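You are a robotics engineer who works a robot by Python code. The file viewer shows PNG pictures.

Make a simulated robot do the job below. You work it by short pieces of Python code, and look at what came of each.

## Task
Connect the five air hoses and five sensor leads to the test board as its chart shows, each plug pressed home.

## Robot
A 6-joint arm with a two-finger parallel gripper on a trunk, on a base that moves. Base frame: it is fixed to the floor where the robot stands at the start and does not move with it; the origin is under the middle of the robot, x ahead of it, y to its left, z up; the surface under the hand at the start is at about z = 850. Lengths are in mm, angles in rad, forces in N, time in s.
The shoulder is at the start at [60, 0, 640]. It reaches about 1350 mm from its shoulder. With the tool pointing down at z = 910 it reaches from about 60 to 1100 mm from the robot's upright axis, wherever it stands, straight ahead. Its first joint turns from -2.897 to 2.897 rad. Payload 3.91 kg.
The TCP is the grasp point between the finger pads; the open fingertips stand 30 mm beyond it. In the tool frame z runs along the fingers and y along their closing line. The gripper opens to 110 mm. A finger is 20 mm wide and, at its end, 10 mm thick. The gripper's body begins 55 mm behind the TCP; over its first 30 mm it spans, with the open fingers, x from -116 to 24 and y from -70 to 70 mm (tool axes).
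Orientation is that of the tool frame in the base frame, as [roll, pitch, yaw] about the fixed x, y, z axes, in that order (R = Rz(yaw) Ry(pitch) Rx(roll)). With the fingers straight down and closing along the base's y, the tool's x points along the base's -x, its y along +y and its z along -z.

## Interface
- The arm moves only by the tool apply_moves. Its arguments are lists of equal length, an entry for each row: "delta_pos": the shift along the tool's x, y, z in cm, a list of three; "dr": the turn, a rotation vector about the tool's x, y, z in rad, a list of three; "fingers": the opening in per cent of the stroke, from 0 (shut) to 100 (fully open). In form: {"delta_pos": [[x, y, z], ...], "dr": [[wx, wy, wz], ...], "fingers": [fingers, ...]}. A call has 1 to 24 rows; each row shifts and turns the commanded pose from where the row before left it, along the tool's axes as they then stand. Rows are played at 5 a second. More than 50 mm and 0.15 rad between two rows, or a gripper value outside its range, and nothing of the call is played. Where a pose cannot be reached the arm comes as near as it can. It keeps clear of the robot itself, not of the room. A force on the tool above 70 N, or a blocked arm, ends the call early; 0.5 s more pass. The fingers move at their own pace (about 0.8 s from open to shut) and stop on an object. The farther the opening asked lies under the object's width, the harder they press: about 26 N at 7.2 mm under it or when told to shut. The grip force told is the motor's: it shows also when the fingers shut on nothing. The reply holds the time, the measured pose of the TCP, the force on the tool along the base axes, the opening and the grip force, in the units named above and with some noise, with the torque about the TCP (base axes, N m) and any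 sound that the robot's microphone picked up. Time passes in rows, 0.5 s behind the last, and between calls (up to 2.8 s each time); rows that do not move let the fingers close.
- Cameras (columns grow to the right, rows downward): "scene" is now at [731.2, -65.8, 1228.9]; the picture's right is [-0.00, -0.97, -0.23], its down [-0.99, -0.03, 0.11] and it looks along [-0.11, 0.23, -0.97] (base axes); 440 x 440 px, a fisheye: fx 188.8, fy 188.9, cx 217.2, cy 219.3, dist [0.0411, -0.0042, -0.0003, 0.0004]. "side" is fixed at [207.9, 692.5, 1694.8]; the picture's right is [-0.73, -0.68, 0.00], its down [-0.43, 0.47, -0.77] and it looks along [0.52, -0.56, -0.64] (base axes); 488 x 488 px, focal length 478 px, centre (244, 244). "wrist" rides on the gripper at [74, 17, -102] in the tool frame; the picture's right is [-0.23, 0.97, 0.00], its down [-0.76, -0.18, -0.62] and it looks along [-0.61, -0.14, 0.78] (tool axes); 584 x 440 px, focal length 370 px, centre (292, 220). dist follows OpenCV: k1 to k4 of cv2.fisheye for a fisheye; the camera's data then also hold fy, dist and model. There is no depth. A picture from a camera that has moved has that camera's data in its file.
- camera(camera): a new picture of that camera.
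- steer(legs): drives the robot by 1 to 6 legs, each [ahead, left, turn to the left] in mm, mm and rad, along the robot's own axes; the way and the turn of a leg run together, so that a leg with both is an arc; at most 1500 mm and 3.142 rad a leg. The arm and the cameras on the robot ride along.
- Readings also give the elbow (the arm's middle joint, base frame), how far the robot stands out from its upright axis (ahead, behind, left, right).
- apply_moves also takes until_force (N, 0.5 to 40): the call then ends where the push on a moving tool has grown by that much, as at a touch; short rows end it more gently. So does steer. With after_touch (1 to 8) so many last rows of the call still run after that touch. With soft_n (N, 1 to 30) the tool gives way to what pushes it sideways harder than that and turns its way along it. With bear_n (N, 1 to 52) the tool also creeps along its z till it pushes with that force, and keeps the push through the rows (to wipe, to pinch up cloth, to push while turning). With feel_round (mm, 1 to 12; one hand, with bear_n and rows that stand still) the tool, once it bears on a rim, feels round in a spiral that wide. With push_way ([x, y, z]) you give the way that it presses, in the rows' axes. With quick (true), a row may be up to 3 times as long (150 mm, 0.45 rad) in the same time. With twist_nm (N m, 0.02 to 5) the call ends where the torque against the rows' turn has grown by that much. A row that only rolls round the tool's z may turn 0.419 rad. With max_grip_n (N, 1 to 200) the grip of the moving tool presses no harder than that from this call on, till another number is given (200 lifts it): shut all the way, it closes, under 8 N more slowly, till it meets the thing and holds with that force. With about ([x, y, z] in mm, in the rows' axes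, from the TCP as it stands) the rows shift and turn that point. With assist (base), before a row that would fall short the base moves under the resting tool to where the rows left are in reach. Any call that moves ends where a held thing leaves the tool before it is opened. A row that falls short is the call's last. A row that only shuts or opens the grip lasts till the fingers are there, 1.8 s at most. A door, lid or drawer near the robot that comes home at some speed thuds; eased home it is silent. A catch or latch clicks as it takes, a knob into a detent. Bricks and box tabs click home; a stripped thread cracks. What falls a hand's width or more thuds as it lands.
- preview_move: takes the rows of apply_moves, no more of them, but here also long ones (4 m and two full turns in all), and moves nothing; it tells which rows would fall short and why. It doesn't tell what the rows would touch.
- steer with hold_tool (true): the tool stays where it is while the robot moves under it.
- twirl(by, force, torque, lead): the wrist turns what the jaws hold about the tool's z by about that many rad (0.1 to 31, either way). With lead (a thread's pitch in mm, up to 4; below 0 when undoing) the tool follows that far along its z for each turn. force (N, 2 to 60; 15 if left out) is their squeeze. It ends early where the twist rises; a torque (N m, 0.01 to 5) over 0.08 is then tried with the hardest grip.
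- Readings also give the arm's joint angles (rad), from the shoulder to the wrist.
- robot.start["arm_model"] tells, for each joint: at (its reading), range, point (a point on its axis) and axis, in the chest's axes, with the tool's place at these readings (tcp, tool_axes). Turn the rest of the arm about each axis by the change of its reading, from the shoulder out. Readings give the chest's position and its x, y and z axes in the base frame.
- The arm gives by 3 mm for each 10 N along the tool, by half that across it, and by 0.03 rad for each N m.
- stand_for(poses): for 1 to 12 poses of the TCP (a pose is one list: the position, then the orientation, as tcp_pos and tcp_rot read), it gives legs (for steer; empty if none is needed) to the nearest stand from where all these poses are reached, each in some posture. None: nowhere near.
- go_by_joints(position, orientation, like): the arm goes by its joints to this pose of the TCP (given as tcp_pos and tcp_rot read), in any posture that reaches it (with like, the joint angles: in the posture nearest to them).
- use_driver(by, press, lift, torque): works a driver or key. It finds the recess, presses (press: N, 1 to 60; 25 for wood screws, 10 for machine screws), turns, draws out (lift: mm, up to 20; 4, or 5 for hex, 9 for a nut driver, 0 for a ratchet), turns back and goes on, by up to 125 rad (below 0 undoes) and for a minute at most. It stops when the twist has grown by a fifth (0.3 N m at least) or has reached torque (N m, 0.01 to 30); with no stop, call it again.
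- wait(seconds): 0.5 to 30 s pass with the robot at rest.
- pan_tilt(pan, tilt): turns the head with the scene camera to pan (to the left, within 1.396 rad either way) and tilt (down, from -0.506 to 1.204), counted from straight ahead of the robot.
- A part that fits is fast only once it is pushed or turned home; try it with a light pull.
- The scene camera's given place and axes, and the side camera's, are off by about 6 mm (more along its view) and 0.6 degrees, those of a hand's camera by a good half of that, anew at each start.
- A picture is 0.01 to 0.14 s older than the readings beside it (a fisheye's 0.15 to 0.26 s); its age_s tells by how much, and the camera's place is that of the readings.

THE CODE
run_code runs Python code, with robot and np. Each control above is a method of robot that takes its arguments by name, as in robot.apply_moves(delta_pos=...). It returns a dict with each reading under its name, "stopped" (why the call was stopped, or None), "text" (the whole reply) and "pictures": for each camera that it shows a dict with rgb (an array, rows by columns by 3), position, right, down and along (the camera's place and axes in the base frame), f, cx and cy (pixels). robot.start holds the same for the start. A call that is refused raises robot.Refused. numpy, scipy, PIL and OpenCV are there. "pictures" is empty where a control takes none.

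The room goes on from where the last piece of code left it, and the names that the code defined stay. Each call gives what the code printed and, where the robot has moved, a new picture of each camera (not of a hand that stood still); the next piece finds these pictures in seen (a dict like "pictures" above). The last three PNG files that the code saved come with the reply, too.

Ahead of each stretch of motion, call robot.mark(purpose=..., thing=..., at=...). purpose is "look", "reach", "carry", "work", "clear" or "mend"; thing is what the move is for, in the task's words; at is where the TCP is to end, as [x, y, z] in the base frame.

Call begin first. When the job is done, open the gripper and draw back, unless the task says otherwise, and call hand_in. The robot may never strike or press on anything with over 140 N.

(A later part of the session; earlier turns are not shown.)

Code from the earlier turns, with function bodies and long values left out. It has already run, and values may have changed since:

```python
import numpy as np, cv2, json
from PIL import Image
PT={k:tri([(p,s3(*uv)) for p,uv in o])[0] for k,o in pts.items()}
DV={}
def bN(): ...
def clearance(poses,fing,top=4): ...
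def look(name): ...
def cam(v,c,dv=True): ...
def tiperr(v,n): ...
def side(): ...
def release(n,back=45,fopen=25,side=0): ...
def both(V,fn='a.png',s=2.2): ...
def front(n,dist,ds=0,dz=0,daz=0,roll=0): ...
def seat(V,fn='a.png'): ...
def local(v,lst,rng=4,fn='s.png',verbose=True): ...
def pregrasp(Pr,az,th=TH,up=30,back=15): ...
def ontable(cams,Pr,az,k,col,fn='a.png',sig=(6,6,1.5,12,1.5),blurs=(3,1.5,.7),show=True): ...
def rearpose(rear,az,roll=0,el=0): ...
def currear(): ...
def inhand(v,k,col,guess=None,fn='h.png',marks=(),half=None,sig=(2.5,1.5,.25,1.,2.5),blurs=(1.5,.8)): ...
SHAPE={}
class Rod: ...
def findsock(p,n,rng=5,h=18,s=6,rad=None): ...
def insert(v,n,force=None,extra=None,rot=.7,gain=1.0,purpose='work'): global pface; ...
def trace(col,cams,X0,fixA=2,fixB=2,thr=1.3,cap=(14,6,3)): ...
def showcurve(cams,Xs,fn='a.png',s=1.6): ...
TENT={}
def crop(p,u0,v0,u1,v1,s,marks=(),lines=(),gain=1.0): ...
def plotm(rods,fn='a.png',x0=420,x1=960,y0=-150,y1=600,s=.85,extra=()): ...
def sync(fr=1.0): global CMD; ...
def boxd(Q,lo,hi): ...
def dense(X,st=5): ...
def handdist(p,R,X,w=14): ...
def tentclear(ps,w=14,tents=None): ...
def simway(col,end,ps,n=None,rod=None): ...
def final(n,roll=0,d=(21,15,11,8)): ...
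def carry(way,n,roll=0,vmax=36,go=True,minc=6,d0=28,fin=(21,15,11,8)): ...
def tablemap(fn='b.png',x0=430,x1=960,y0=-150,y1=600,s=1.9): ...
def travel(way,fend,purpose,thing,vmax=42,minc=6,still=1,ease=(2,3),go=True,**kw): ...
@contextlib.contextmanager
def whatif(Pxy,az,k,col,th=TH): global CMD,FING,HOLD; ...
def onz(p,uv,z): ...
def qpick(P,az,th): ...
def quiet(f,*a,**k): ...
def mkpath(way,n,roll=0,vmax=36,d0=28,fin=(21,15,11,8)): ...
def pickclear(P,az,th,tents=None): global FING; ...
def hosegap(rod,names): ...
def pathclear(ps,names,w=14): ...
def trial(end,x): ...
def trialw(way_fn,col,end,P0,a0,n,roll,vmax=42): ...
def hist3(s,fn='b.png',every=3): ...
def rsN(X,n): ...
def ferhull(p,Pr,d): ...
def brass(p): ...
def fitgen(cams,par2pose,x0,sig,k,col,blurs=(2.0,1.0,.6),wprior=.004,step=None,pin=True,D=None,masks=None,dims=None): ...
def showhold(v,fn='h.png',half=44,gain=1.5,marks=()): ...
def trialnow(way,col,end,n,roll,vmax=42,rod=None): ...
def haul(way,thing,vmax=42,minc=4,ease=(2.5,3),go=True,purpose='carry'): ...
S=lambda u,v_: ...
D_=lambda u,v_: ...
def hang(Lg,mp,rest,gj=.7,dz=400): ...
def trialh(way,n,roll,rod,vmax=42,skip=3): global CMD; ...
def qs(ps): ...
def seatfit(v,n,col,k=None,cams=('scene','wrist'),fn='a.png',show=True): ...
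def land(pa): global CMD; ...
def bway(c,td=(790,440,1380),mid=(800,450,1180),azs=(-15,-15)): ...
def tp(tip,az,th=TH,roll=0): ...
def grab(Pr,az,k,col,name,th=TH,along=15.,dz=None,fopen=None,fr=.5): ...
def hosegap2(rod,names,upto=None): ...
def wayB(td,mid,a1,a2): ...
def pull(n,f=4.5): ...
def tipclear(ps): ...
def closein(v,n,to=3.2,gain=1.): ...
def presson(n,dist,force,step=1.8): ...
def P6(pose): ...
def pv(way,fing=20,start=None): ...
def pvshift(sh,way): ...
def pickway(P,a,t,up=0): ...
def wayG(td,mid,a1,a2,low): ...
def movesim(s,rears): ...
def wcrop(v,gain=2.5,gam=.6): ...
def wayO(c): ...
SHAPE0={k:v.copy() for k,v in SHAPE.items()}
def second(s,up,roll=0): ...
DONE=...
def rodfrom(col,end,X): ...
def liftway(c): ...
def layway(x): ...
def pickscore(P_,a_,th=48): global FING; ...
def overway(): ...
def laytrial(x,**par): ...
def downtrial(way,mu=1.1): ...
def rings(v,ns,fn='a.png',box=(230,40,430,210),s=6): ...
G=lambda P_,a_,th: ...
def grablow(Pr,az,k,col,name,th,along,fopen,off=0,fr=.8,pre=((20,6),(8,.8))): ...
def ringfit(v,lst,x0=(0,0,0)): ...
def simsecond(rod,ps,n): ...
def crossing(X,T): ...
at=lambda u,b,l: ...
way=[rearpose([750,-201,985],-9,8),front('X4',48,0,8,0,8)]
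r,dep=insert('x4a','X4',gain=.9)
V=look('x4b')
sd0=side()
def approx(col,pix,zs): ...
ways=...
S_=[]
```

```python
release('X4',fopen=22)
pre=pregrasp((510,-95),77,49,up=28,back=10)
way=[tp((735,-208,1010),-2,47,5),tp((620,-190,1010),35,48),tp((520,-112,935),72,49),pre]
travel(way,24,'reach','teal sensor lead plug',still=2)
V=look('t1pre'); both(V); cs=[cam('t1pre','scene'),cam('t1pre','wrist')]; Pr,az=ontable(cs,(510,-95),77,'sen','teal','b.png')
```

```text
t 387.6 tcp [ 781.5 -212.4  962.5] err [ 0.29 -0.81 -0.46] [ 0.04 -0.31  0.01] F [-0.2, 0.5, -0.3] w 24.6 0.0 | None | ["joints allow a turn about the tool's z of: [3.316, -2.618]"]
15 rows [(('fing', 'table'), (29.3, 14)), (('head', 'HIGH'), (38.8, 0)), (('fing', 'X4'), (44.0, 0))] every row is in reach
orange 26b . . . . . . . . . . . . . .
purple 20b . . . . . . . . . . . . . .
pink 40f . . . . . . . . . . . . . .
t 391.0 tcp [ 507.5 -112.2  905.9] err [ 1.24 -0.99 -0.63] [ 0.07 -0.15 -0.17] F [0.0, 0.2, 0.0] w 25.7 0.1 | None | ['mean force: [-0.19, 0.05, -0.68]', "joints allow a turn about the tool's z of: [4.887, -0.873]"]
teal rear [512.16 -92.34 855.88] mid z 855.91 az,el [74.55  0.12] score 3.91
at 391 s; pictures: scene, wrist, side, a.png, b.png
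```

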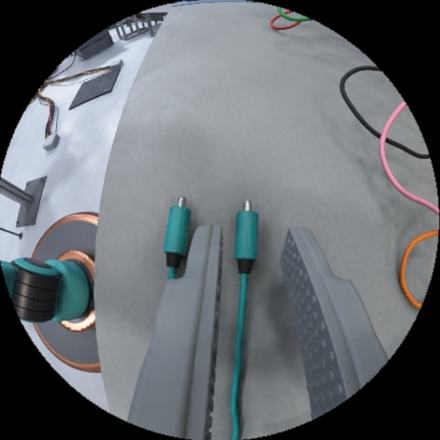

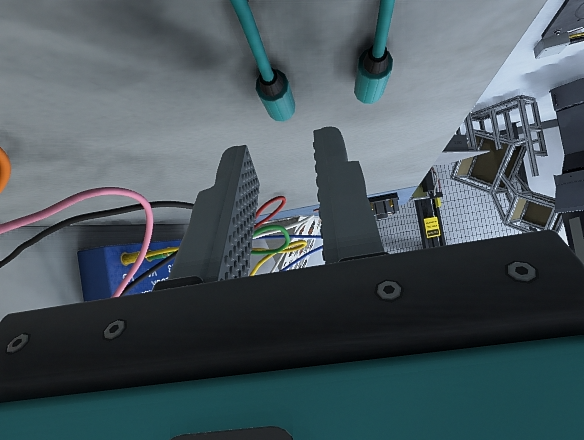

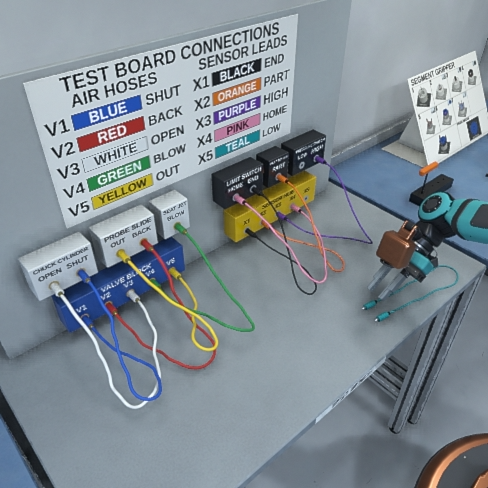

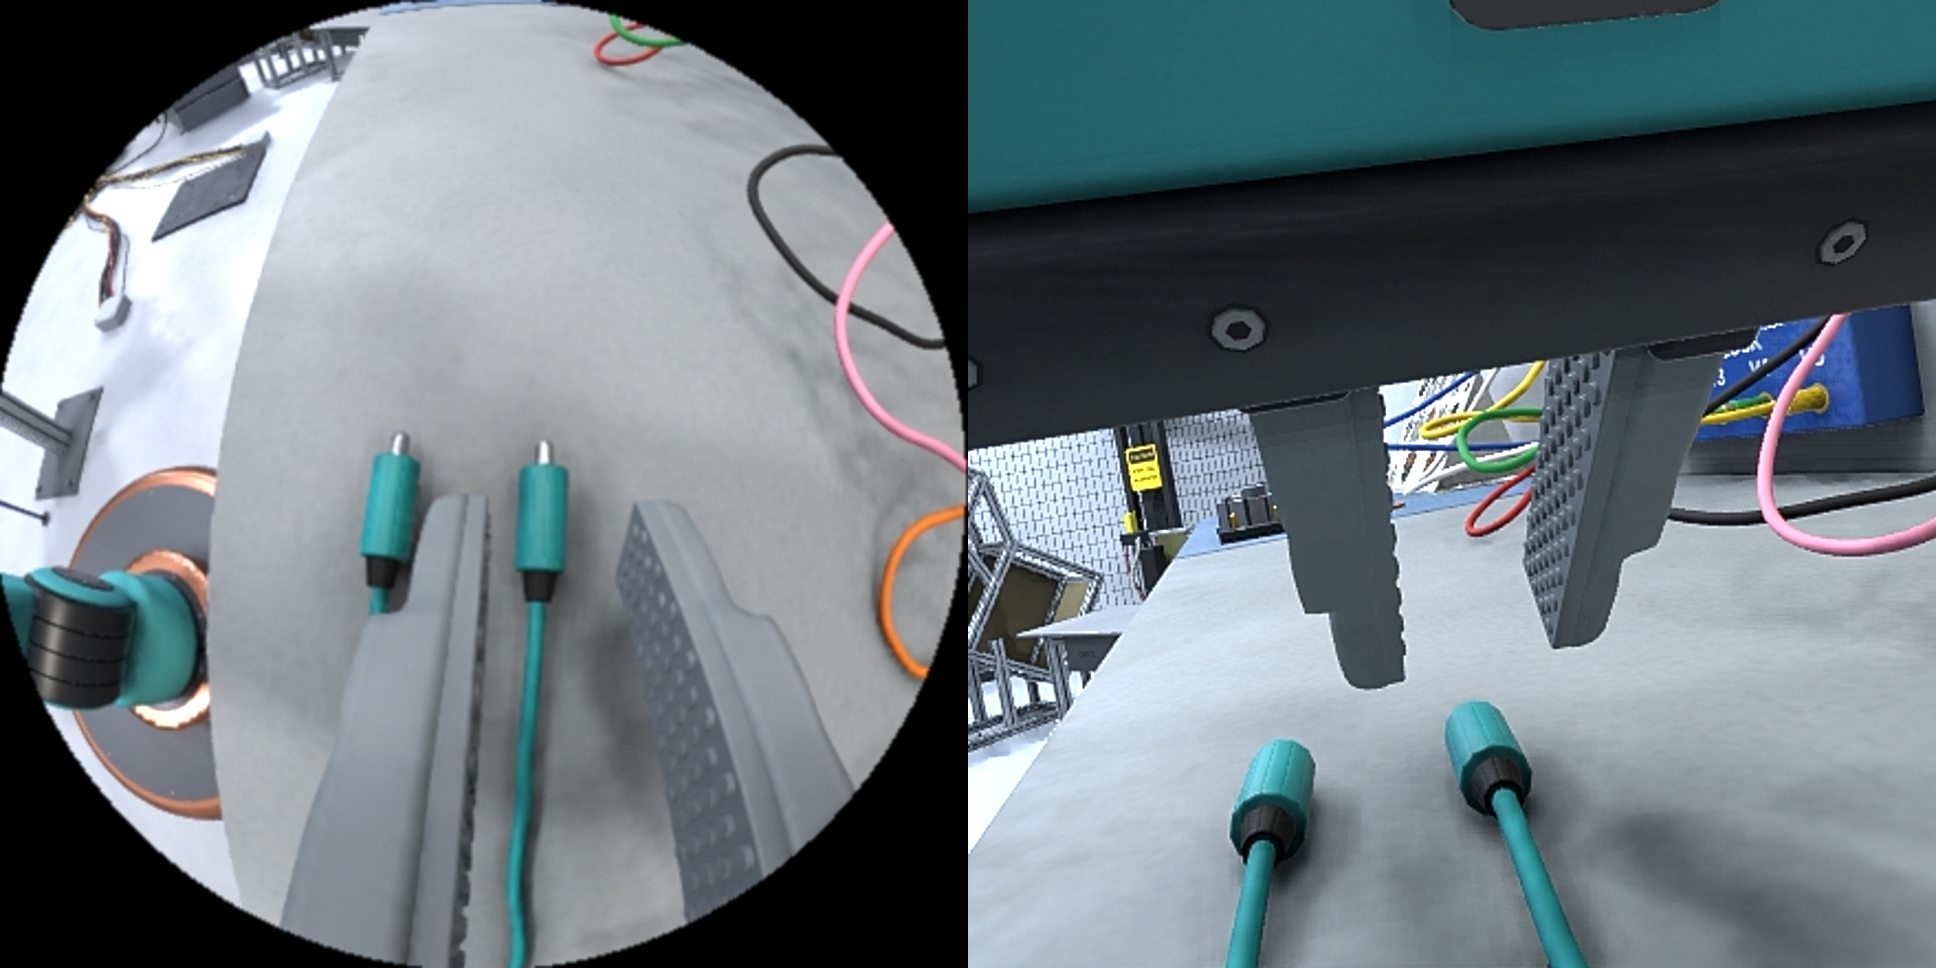

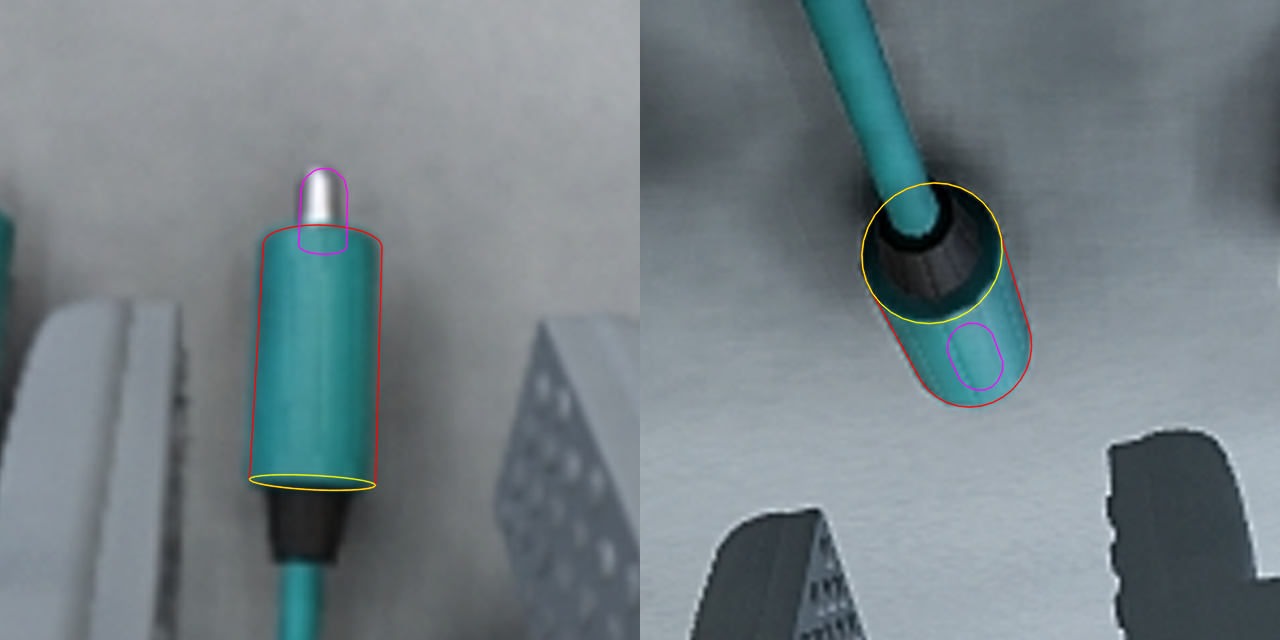

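```python
r=grab(Pr,az,'sen','teal','t1held',th=49,along=13.4,dz=0,fr=.8)
c=currear()
way=[rearpose(c+[3,-4,14],73),rearpose([565,-150,950],45),rearpose([685,-215,1020],5,-12),rearpose([738,-228,968],-7,-20),front('X5',46,12,8,0,-20)]
ps=carry(way,'X5',-20,vmax=40,go=False); print(clearance([front('X5',-9.5,roll=-20)],12,6))
s=simway('teal',0,ps,'X5'); print(s.loose()); print(qs(ps)[::3].round(2))
```

```text
[(('fing', 'table'), (1.3, 3)), (('wcam', 'table'), (21.1, 3)), (('body', 'table'), (46.5, 3)), (('head', 'table'), (96.4, 3)), (('wrist', 'table'), (102.4, 3))]
t 393.3 tcp [ 507.1 -101.1  879. ] err [-2.6   0.14  0.47] [0.24 0.04 0.08] F [0.6, -0.3, 1.8] w 12.5 25.6 | None | ['mean force: [-0.51, 0.19, 1.89]', "joints allow a turn about the tool's z of: [4.887, -0.873]"]
change fwd,up,side,yaw,pitch [-0.05  0.19  0.32  0.33 -2.05] score 2.32
hold rear [10.31  0.28 21.15] tilt 51.0 yaw 0.3
(array([509.26, -92.07, 857.38]), array([75. , -1.8]))
20 rows [(('fing', 'table'), (16.4, 0)), (('fing', 'X4'), (21.0, 19)), (('fing', 'hub'), (24.8, 19))] every row is in reach
orange . . . . . . . . . . . . 40b 20b 28b 34b 32b 30b 29b 29b
purple . . . . . . . . . . . 39f 25f 24f 5b -11b -13b -16b -18b -19b
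pink . . . . . . . . . . . . . 32f 17b 14b 11b 9b 8b 7b
[(('fing', 'hub'), (7.3, 0)), (('head', 'upX'), (15.1, 0)), (('fing', 'X4'), (20.9, 0)), (('head', 'PART'), (26.4, 0)), (('head', 'HIGH'), (30.4, 0)), (('body', 'HIGH'), (31.4, 0))]
(array([472.89, -81.94, 853.41]), np.float64(109.5249353638657))
[[ 0.38 -0.14  2.19  0.93  1.33 -1.99  0.  ]
 [ 0.42 -0.19  2.12  0.98  1.18 -1.72  0.  ]
 [ 0.38 -0.21  2.04  0.89  0.88 -1.38  0.  ]
 [ 0.27 -0.18  1.95  0.49  0.55 -0.83  0.  ]
 [ 0.13 -0.05  1.93 -0.56  0.4   0.25  0.  ]
 [ 0.18  0.07  1.92 -0.65  0.28  0.32  0.  ]
 [ 0.17  0.09  1.89 -0.64  0.29  0.31  0.  ]]
at 393 s; pictures: scene, wrist, side, h.png
```

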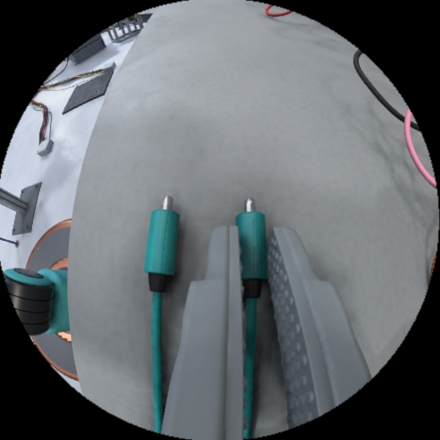

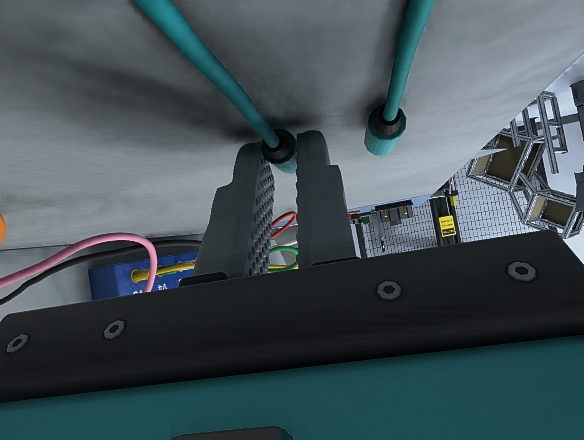

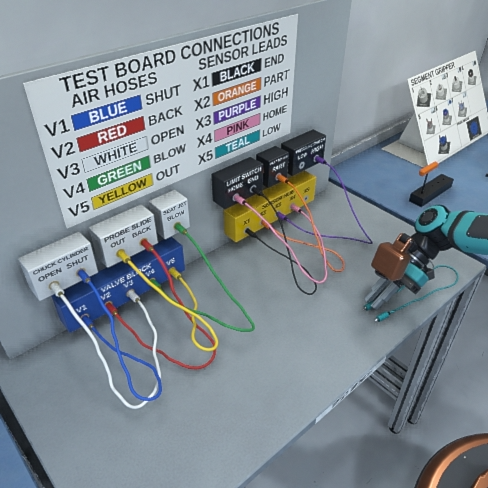

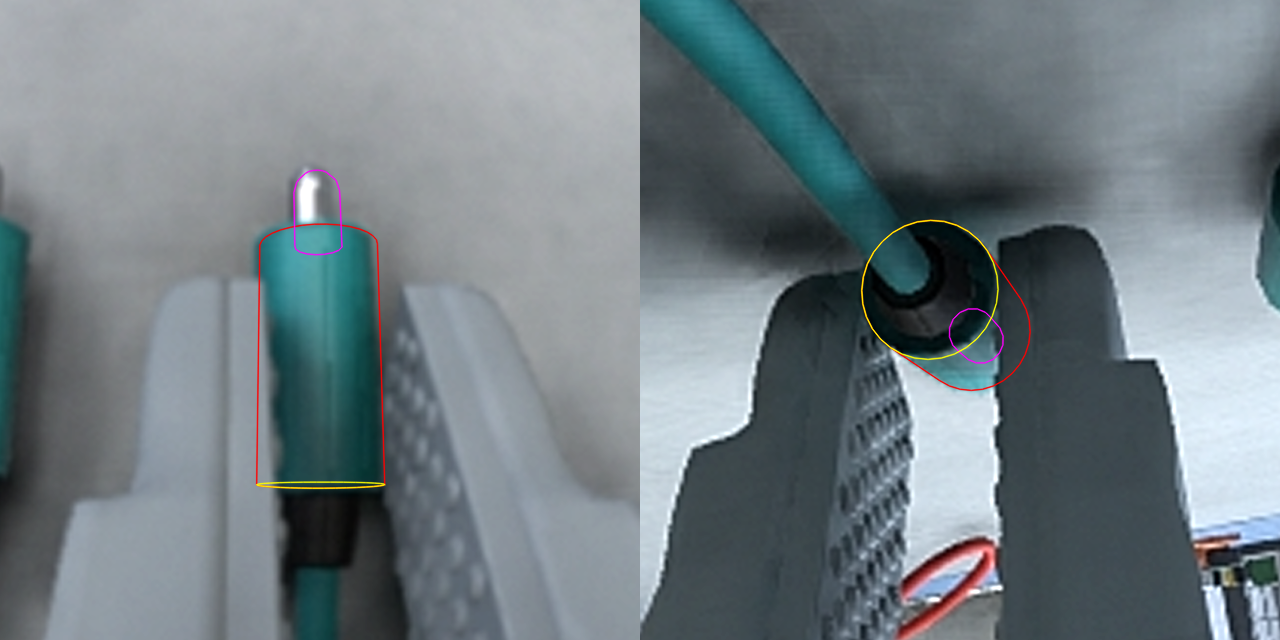

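```python
carry(way,'X5',-20,vmax=40)
V=look('x5a'); both(V)
DV['x5a']=np.r_[-1.,.8,-.5,0,0,0]
local('x5a',[('scene','X5')],rng=6)
ringfit('x5a',[('scene','X5'),('scene','X4'),('wrist','X5'),('wrist','X4'),('wrist','X3')],DV['x5a'][:3])
print(inhand('x5a','sen','teal',marks=[PT['X5']],half=40,sig=(1.5,1,.25,1,1.5))); print(tiperr('x5a','X5'))
```

```text
20 rows [(('fing', 'table'), (16.4, 0)), (('fing', 'X4'), (21.0, 19)), (('fing', 'hub'), (24.8, 19))] every row is in reach
orange . . . . . . . . . . . . 40b 20b 28b 34b 32b 30b 29b 29b
purple . . . . . . . . . . . 39f 25f 24f 5b -11b -13b -16b -18b -19b
pink . . . . . . . . . . . . . 32f 17b 14b 11b 9b 8b 7b
t 398.0 tcp [ 795.1 -255.7  930. ] err [ 2.18 -0.2   0.28] [-0.25  0.06  0.14] F [-0.5, -0.2, 0.2] w 12.4 26.3 | None | ["joints allow a turn about the tool's z of: [2.618, -3.316]"]
local x5a [('s', 'X5')] dv [-0.67 -0.66  0.  ] [-0.  0. -0.] dh [-0.04 -0.04  0.  ] res px [0.0, 0.0]
ringfit [-0.84 -0.02 -0.03 -0.17 -0.53  0.1 ] -93.9
change fwd,up,side,yaw,pitch [-0.39 -0.29  0.25  1.   -1.74] score 2.27
hold rear [10.59  0.11 20.88] tilt 52.8 yaw 1.0
(array([ 802.98, -264.06,  909.9 ]), array([-6.2, -1.9]))
[-7.05 -0.2  -0.92]
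at 398 s; pictures: scene, wrist, side, a.png, s.png, h.png
```

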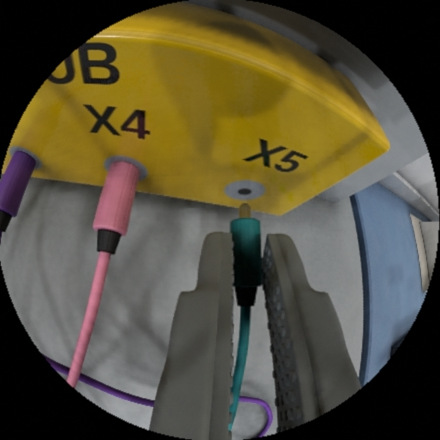

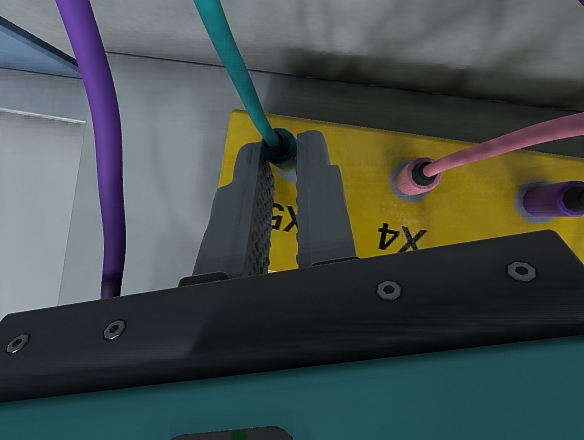

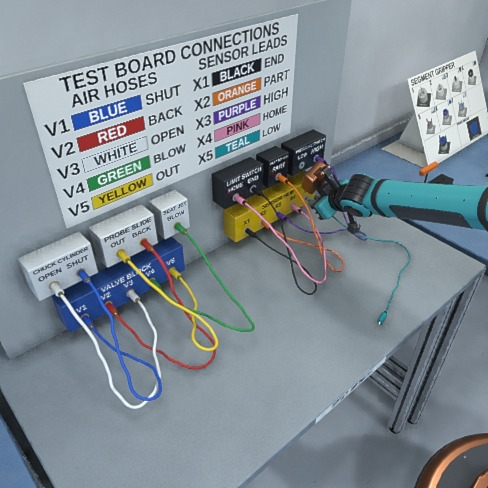

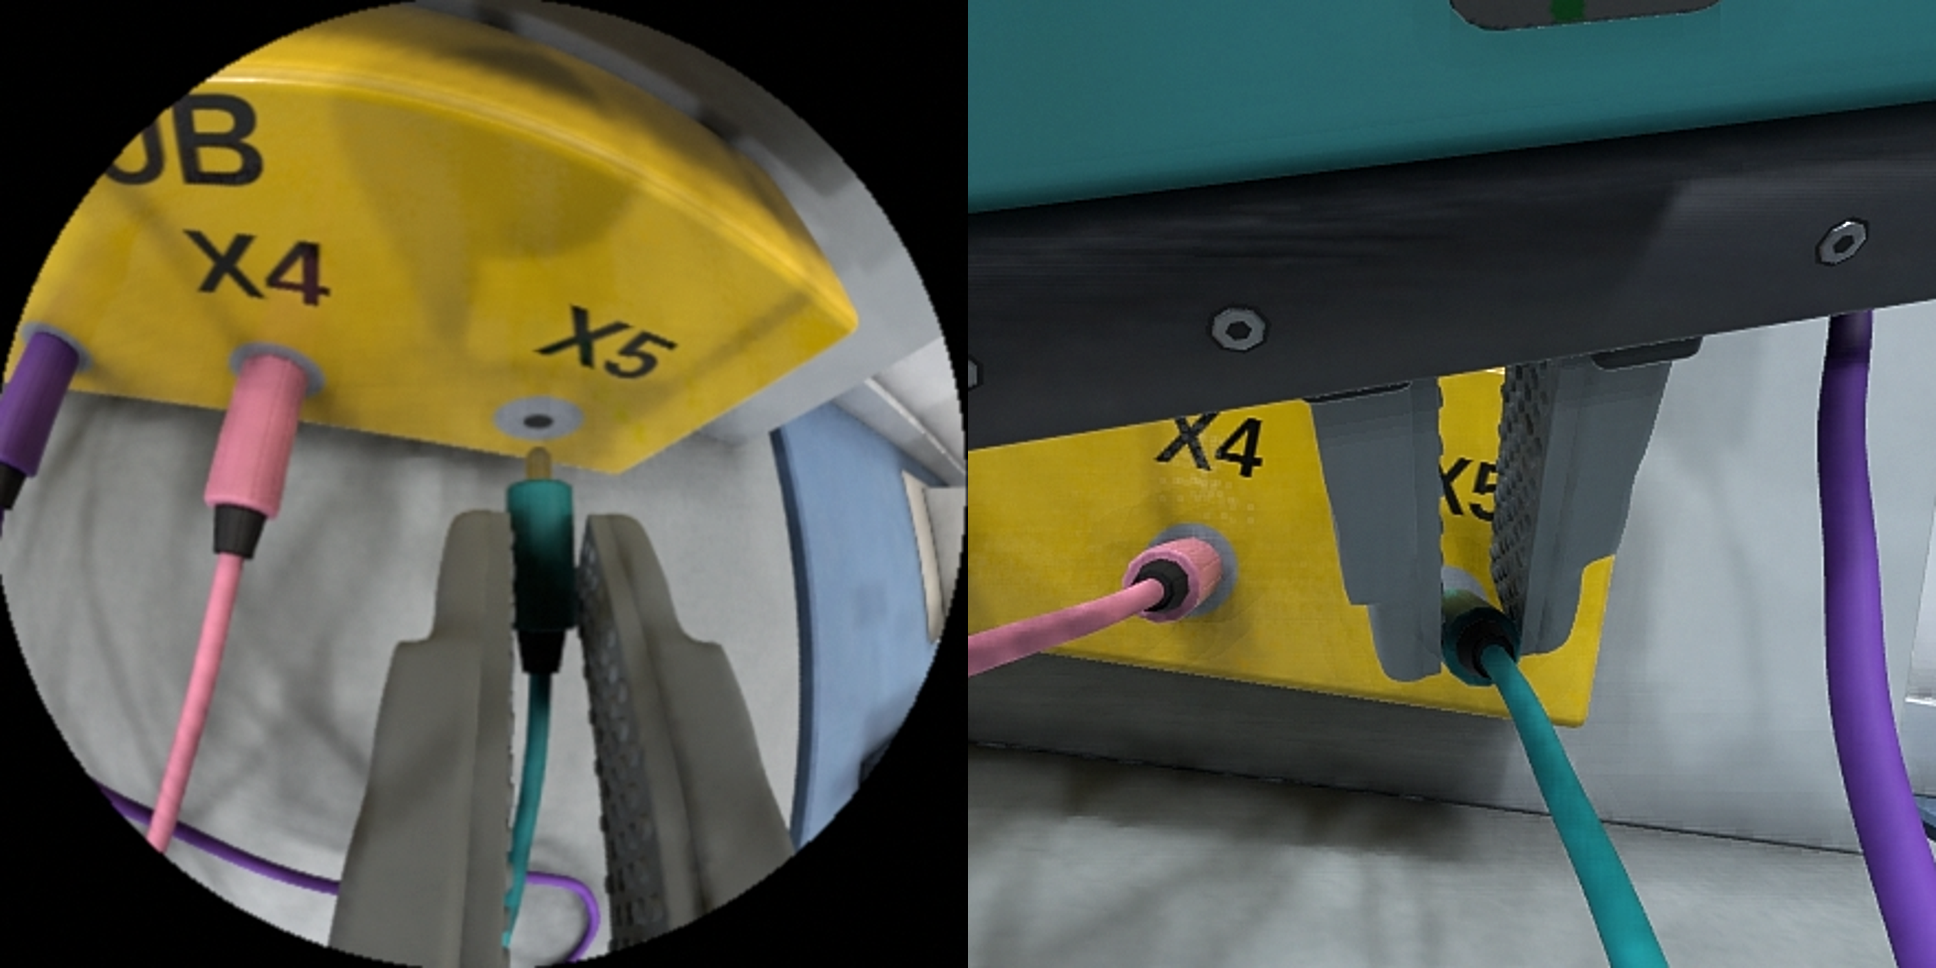

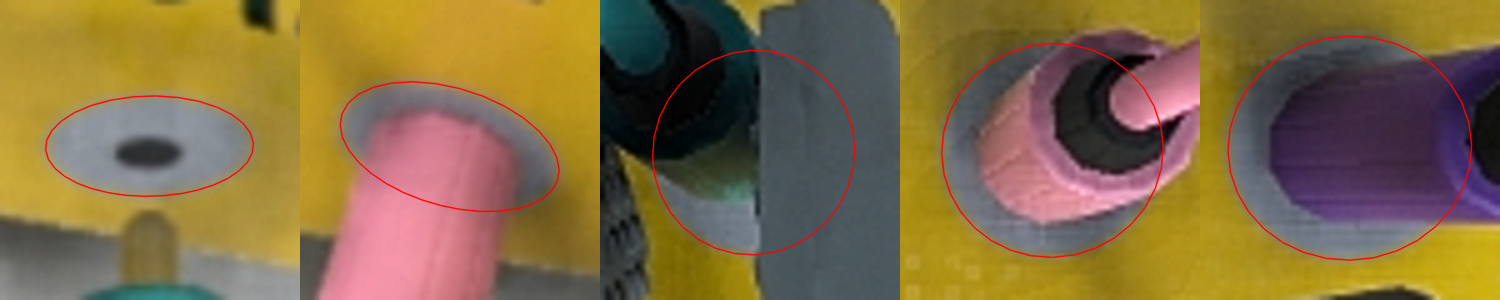

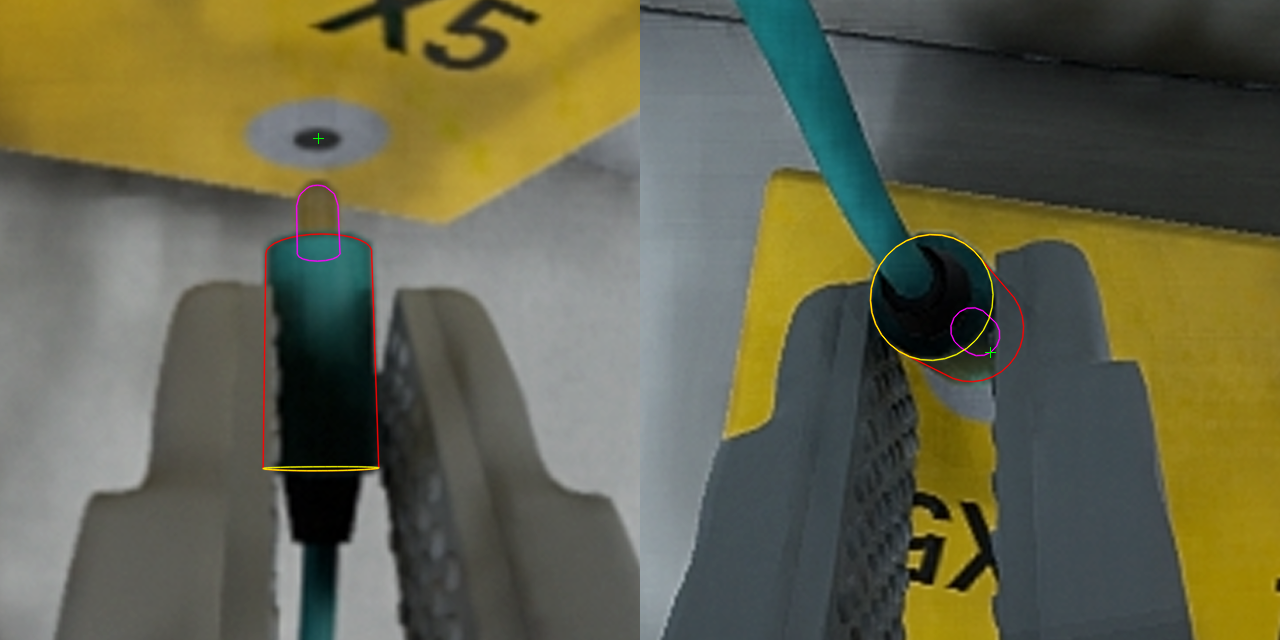

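```python
r,dep=insert('x5a','X5',gain=.8)
if 'snap' in r['text']: pull('X5')
V=look('x5b'); seat(V); tablemap('b.png',380,960,-450,420,1.5); Image.fromarray(crop(V['pics']['side'],210,110,440,340,4.4)).save('c.png')
```

```text
err [-7.05 -0.16 -0.74] turn [-0.15 -1.32 -0.12] 9 rows
t 400.5 tcp [ 810.8 -257.6  929.7] err [-6.27  0.28  0.03] [0.16 0.07 0.2 ] F [-2.0, -0.2, -1.2] w 12.4 26.1 | stopped in row 9: the force on the tool changed by as much as was asked; the commanded pose now lies on the row's line, as far along as the tool got | ["joints allow a turn about the tool's z of: [2.618, -3.316]", 'heard: snap', "stopped in row 9: the force on the tool changed by as much as was asked; the commanded pose now lies on the row's line, as far along as the tool got"]
depth [ 9.23 -0.41  0.03] of 9.5
t 401.9 tcp [ 810.6 -257.6  929.8] err [ 6.16 -0.71  0.1 ] [ 0.05 -0.04 -0.13] F [1.0, 1.2, -1.7] w 12.4 26.1 | stopped in row 5: the force on the tool changed by as much as was asked; the commanded pose now lies on the row's line, as far along as the tool got | ["joints allow a turn about the tool's z of: [2.618, -3.316]", "stopped in row 5: the force on the tool changed by as much as was asked; the commanded pose now lies on the row's line, as far along as the tool got"]
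pull: moved [-0.2  -0.02  0.1 ] force along n -2.0 -> 0.9
at 402 s; pictures: scene, wrist, side, a.png, b.png, c.png
```

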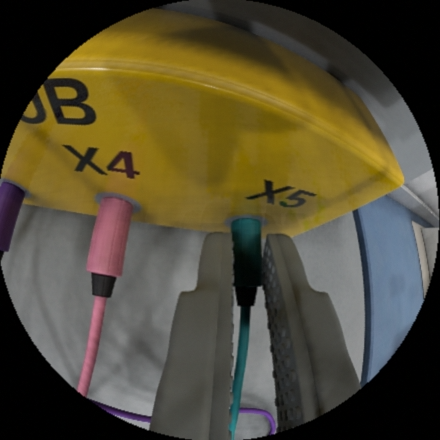

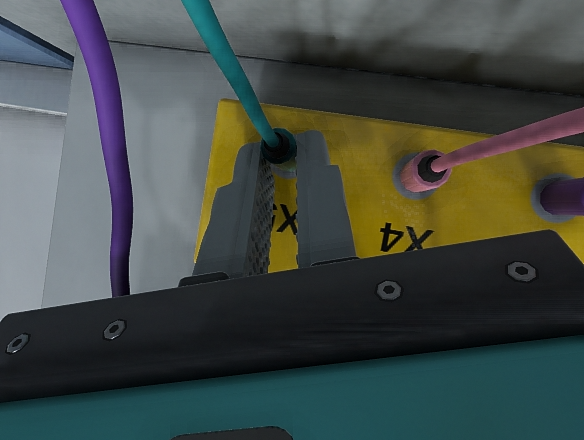

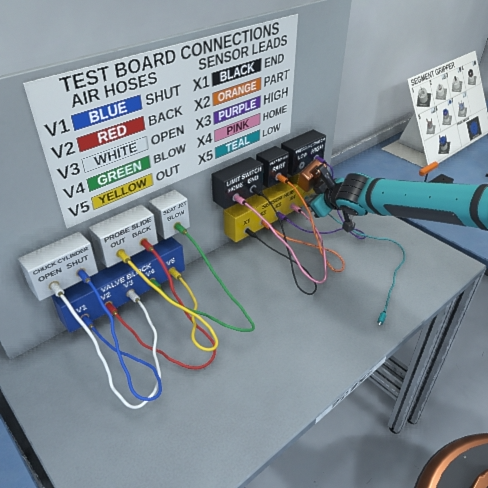

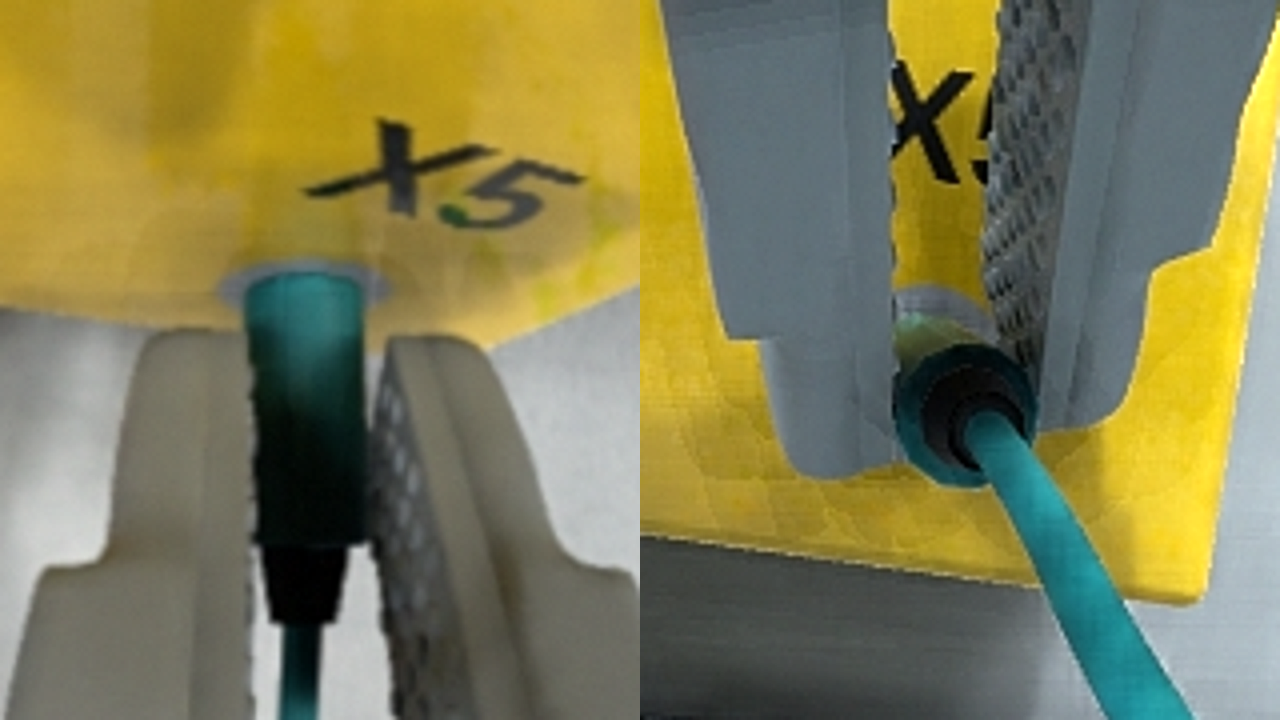

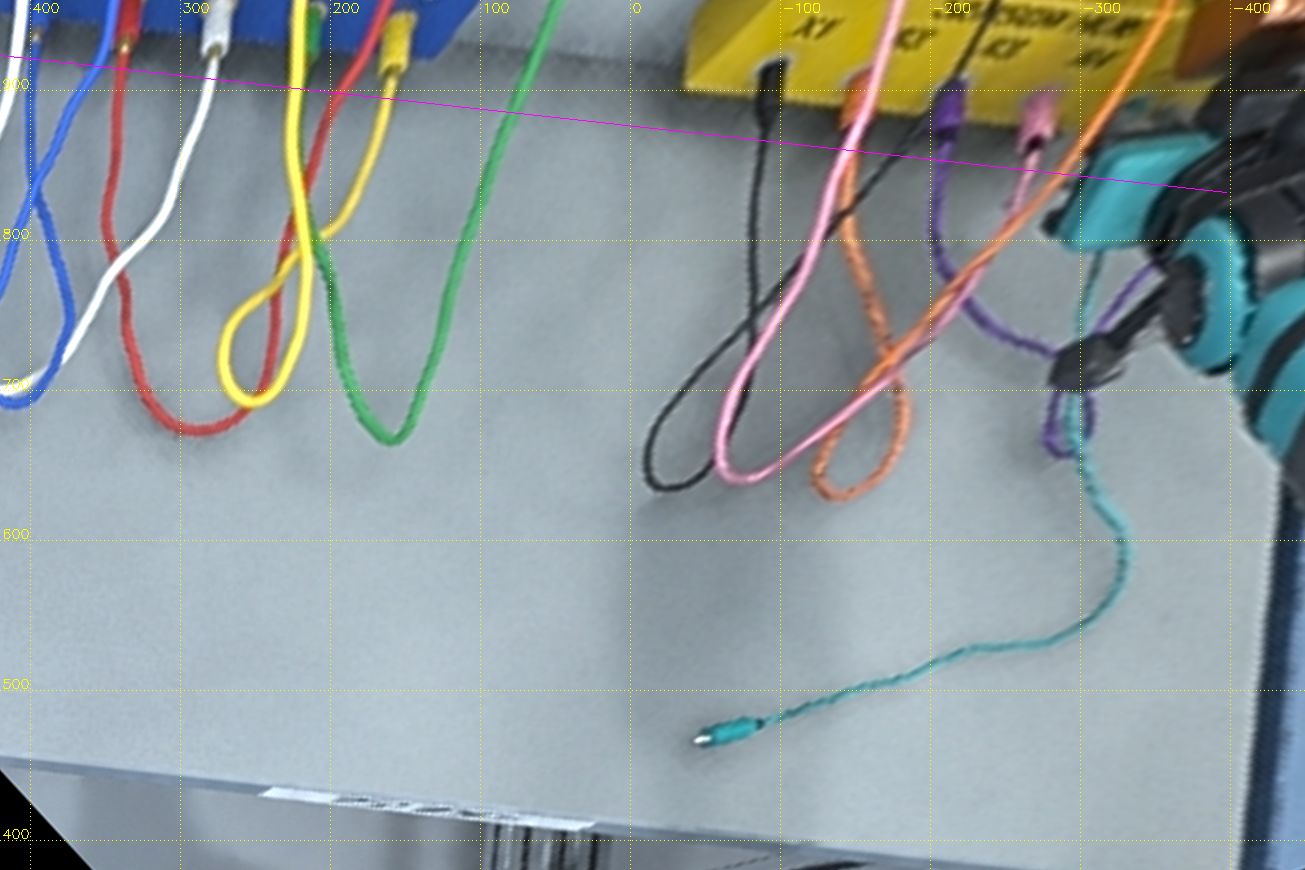

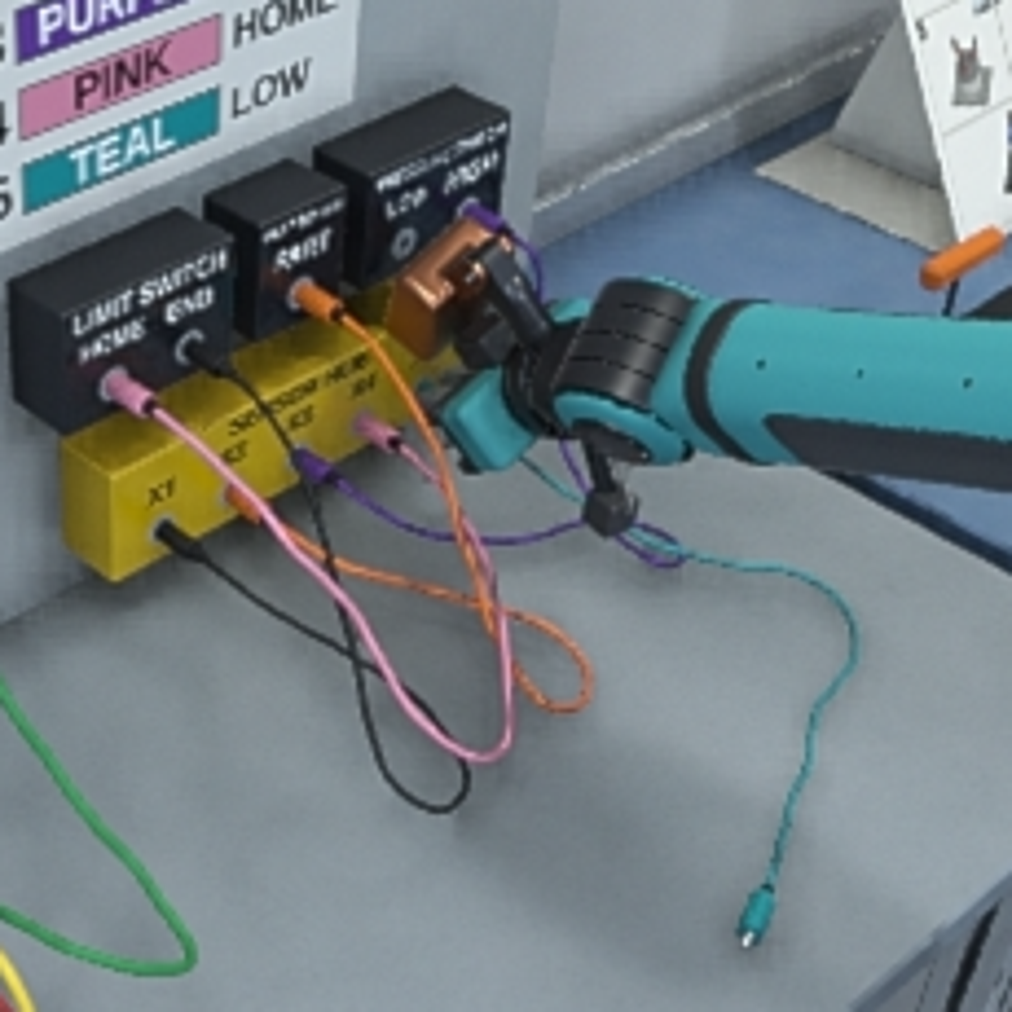

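```python
release('X5',fopen=22,side=6)
pre=pregrasp((477,-77),106,44,up=28,back=10)
way=[tp((730,-232,1005),-2,50,-12),tp((600,-190,1005),45,46),tp((487,-88,935),100,44),pre]
travel(way,24,'reach','teal sensor lead plug',still=2)
V=look('t2pre'); both(V); cs=[cam('t2pre','scene'),cam('t2pre','wrist')]; Pr,az=ontable(cs,(477,-77),106,'sen','teal','b.png'); Image.fromarray(crop(V['pics']['side'],210,110,440,340,4.4)).save('c.png')
```

```text
t 403.9 tcp [ 772.5 -237.1  954.6] err [ 1.48  0.17 -0.94] [-0.28 -0.39 -0.2 ] F [0.4, -0.2, 0.3] w 24.5 0.0 | None | ["joints allow a turn about the tool's z of: [2.618, -3.316]"]
19 rows [(('fing', 'table'), (29.3, 18)), (('fing', 'X4'), (41.2, 0)), (('head', 'PART'), (41.9, 0))] every row is in reach
orange 22b . . . . . . . . . . . . . . . . . .
purple 16f 12f 27f . . . . . . . . . . . . . . . .
pink 33f . . . . . . . . . . . . . . . . . .
t 408.2 tcp [482.5 -90.1 906. ] err [ 1.41  1.16 -1.83] [-0.27 -0.1  -0.05] F [-0.1, -1.2, -1.0] w 25.3 0.1 | None | ['mean force: [-0.18, -0.09, -0.93]', "joints allow a turn about the tool's z of: [5.236, -0.698]"]
teal rear [476.16 -79.04 856.47] mid z 856.44 az,el [105.16  -0.14] score 4.03
at 408 s; pictures: scene, wrist, side, a.png, b.png, c.png
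```

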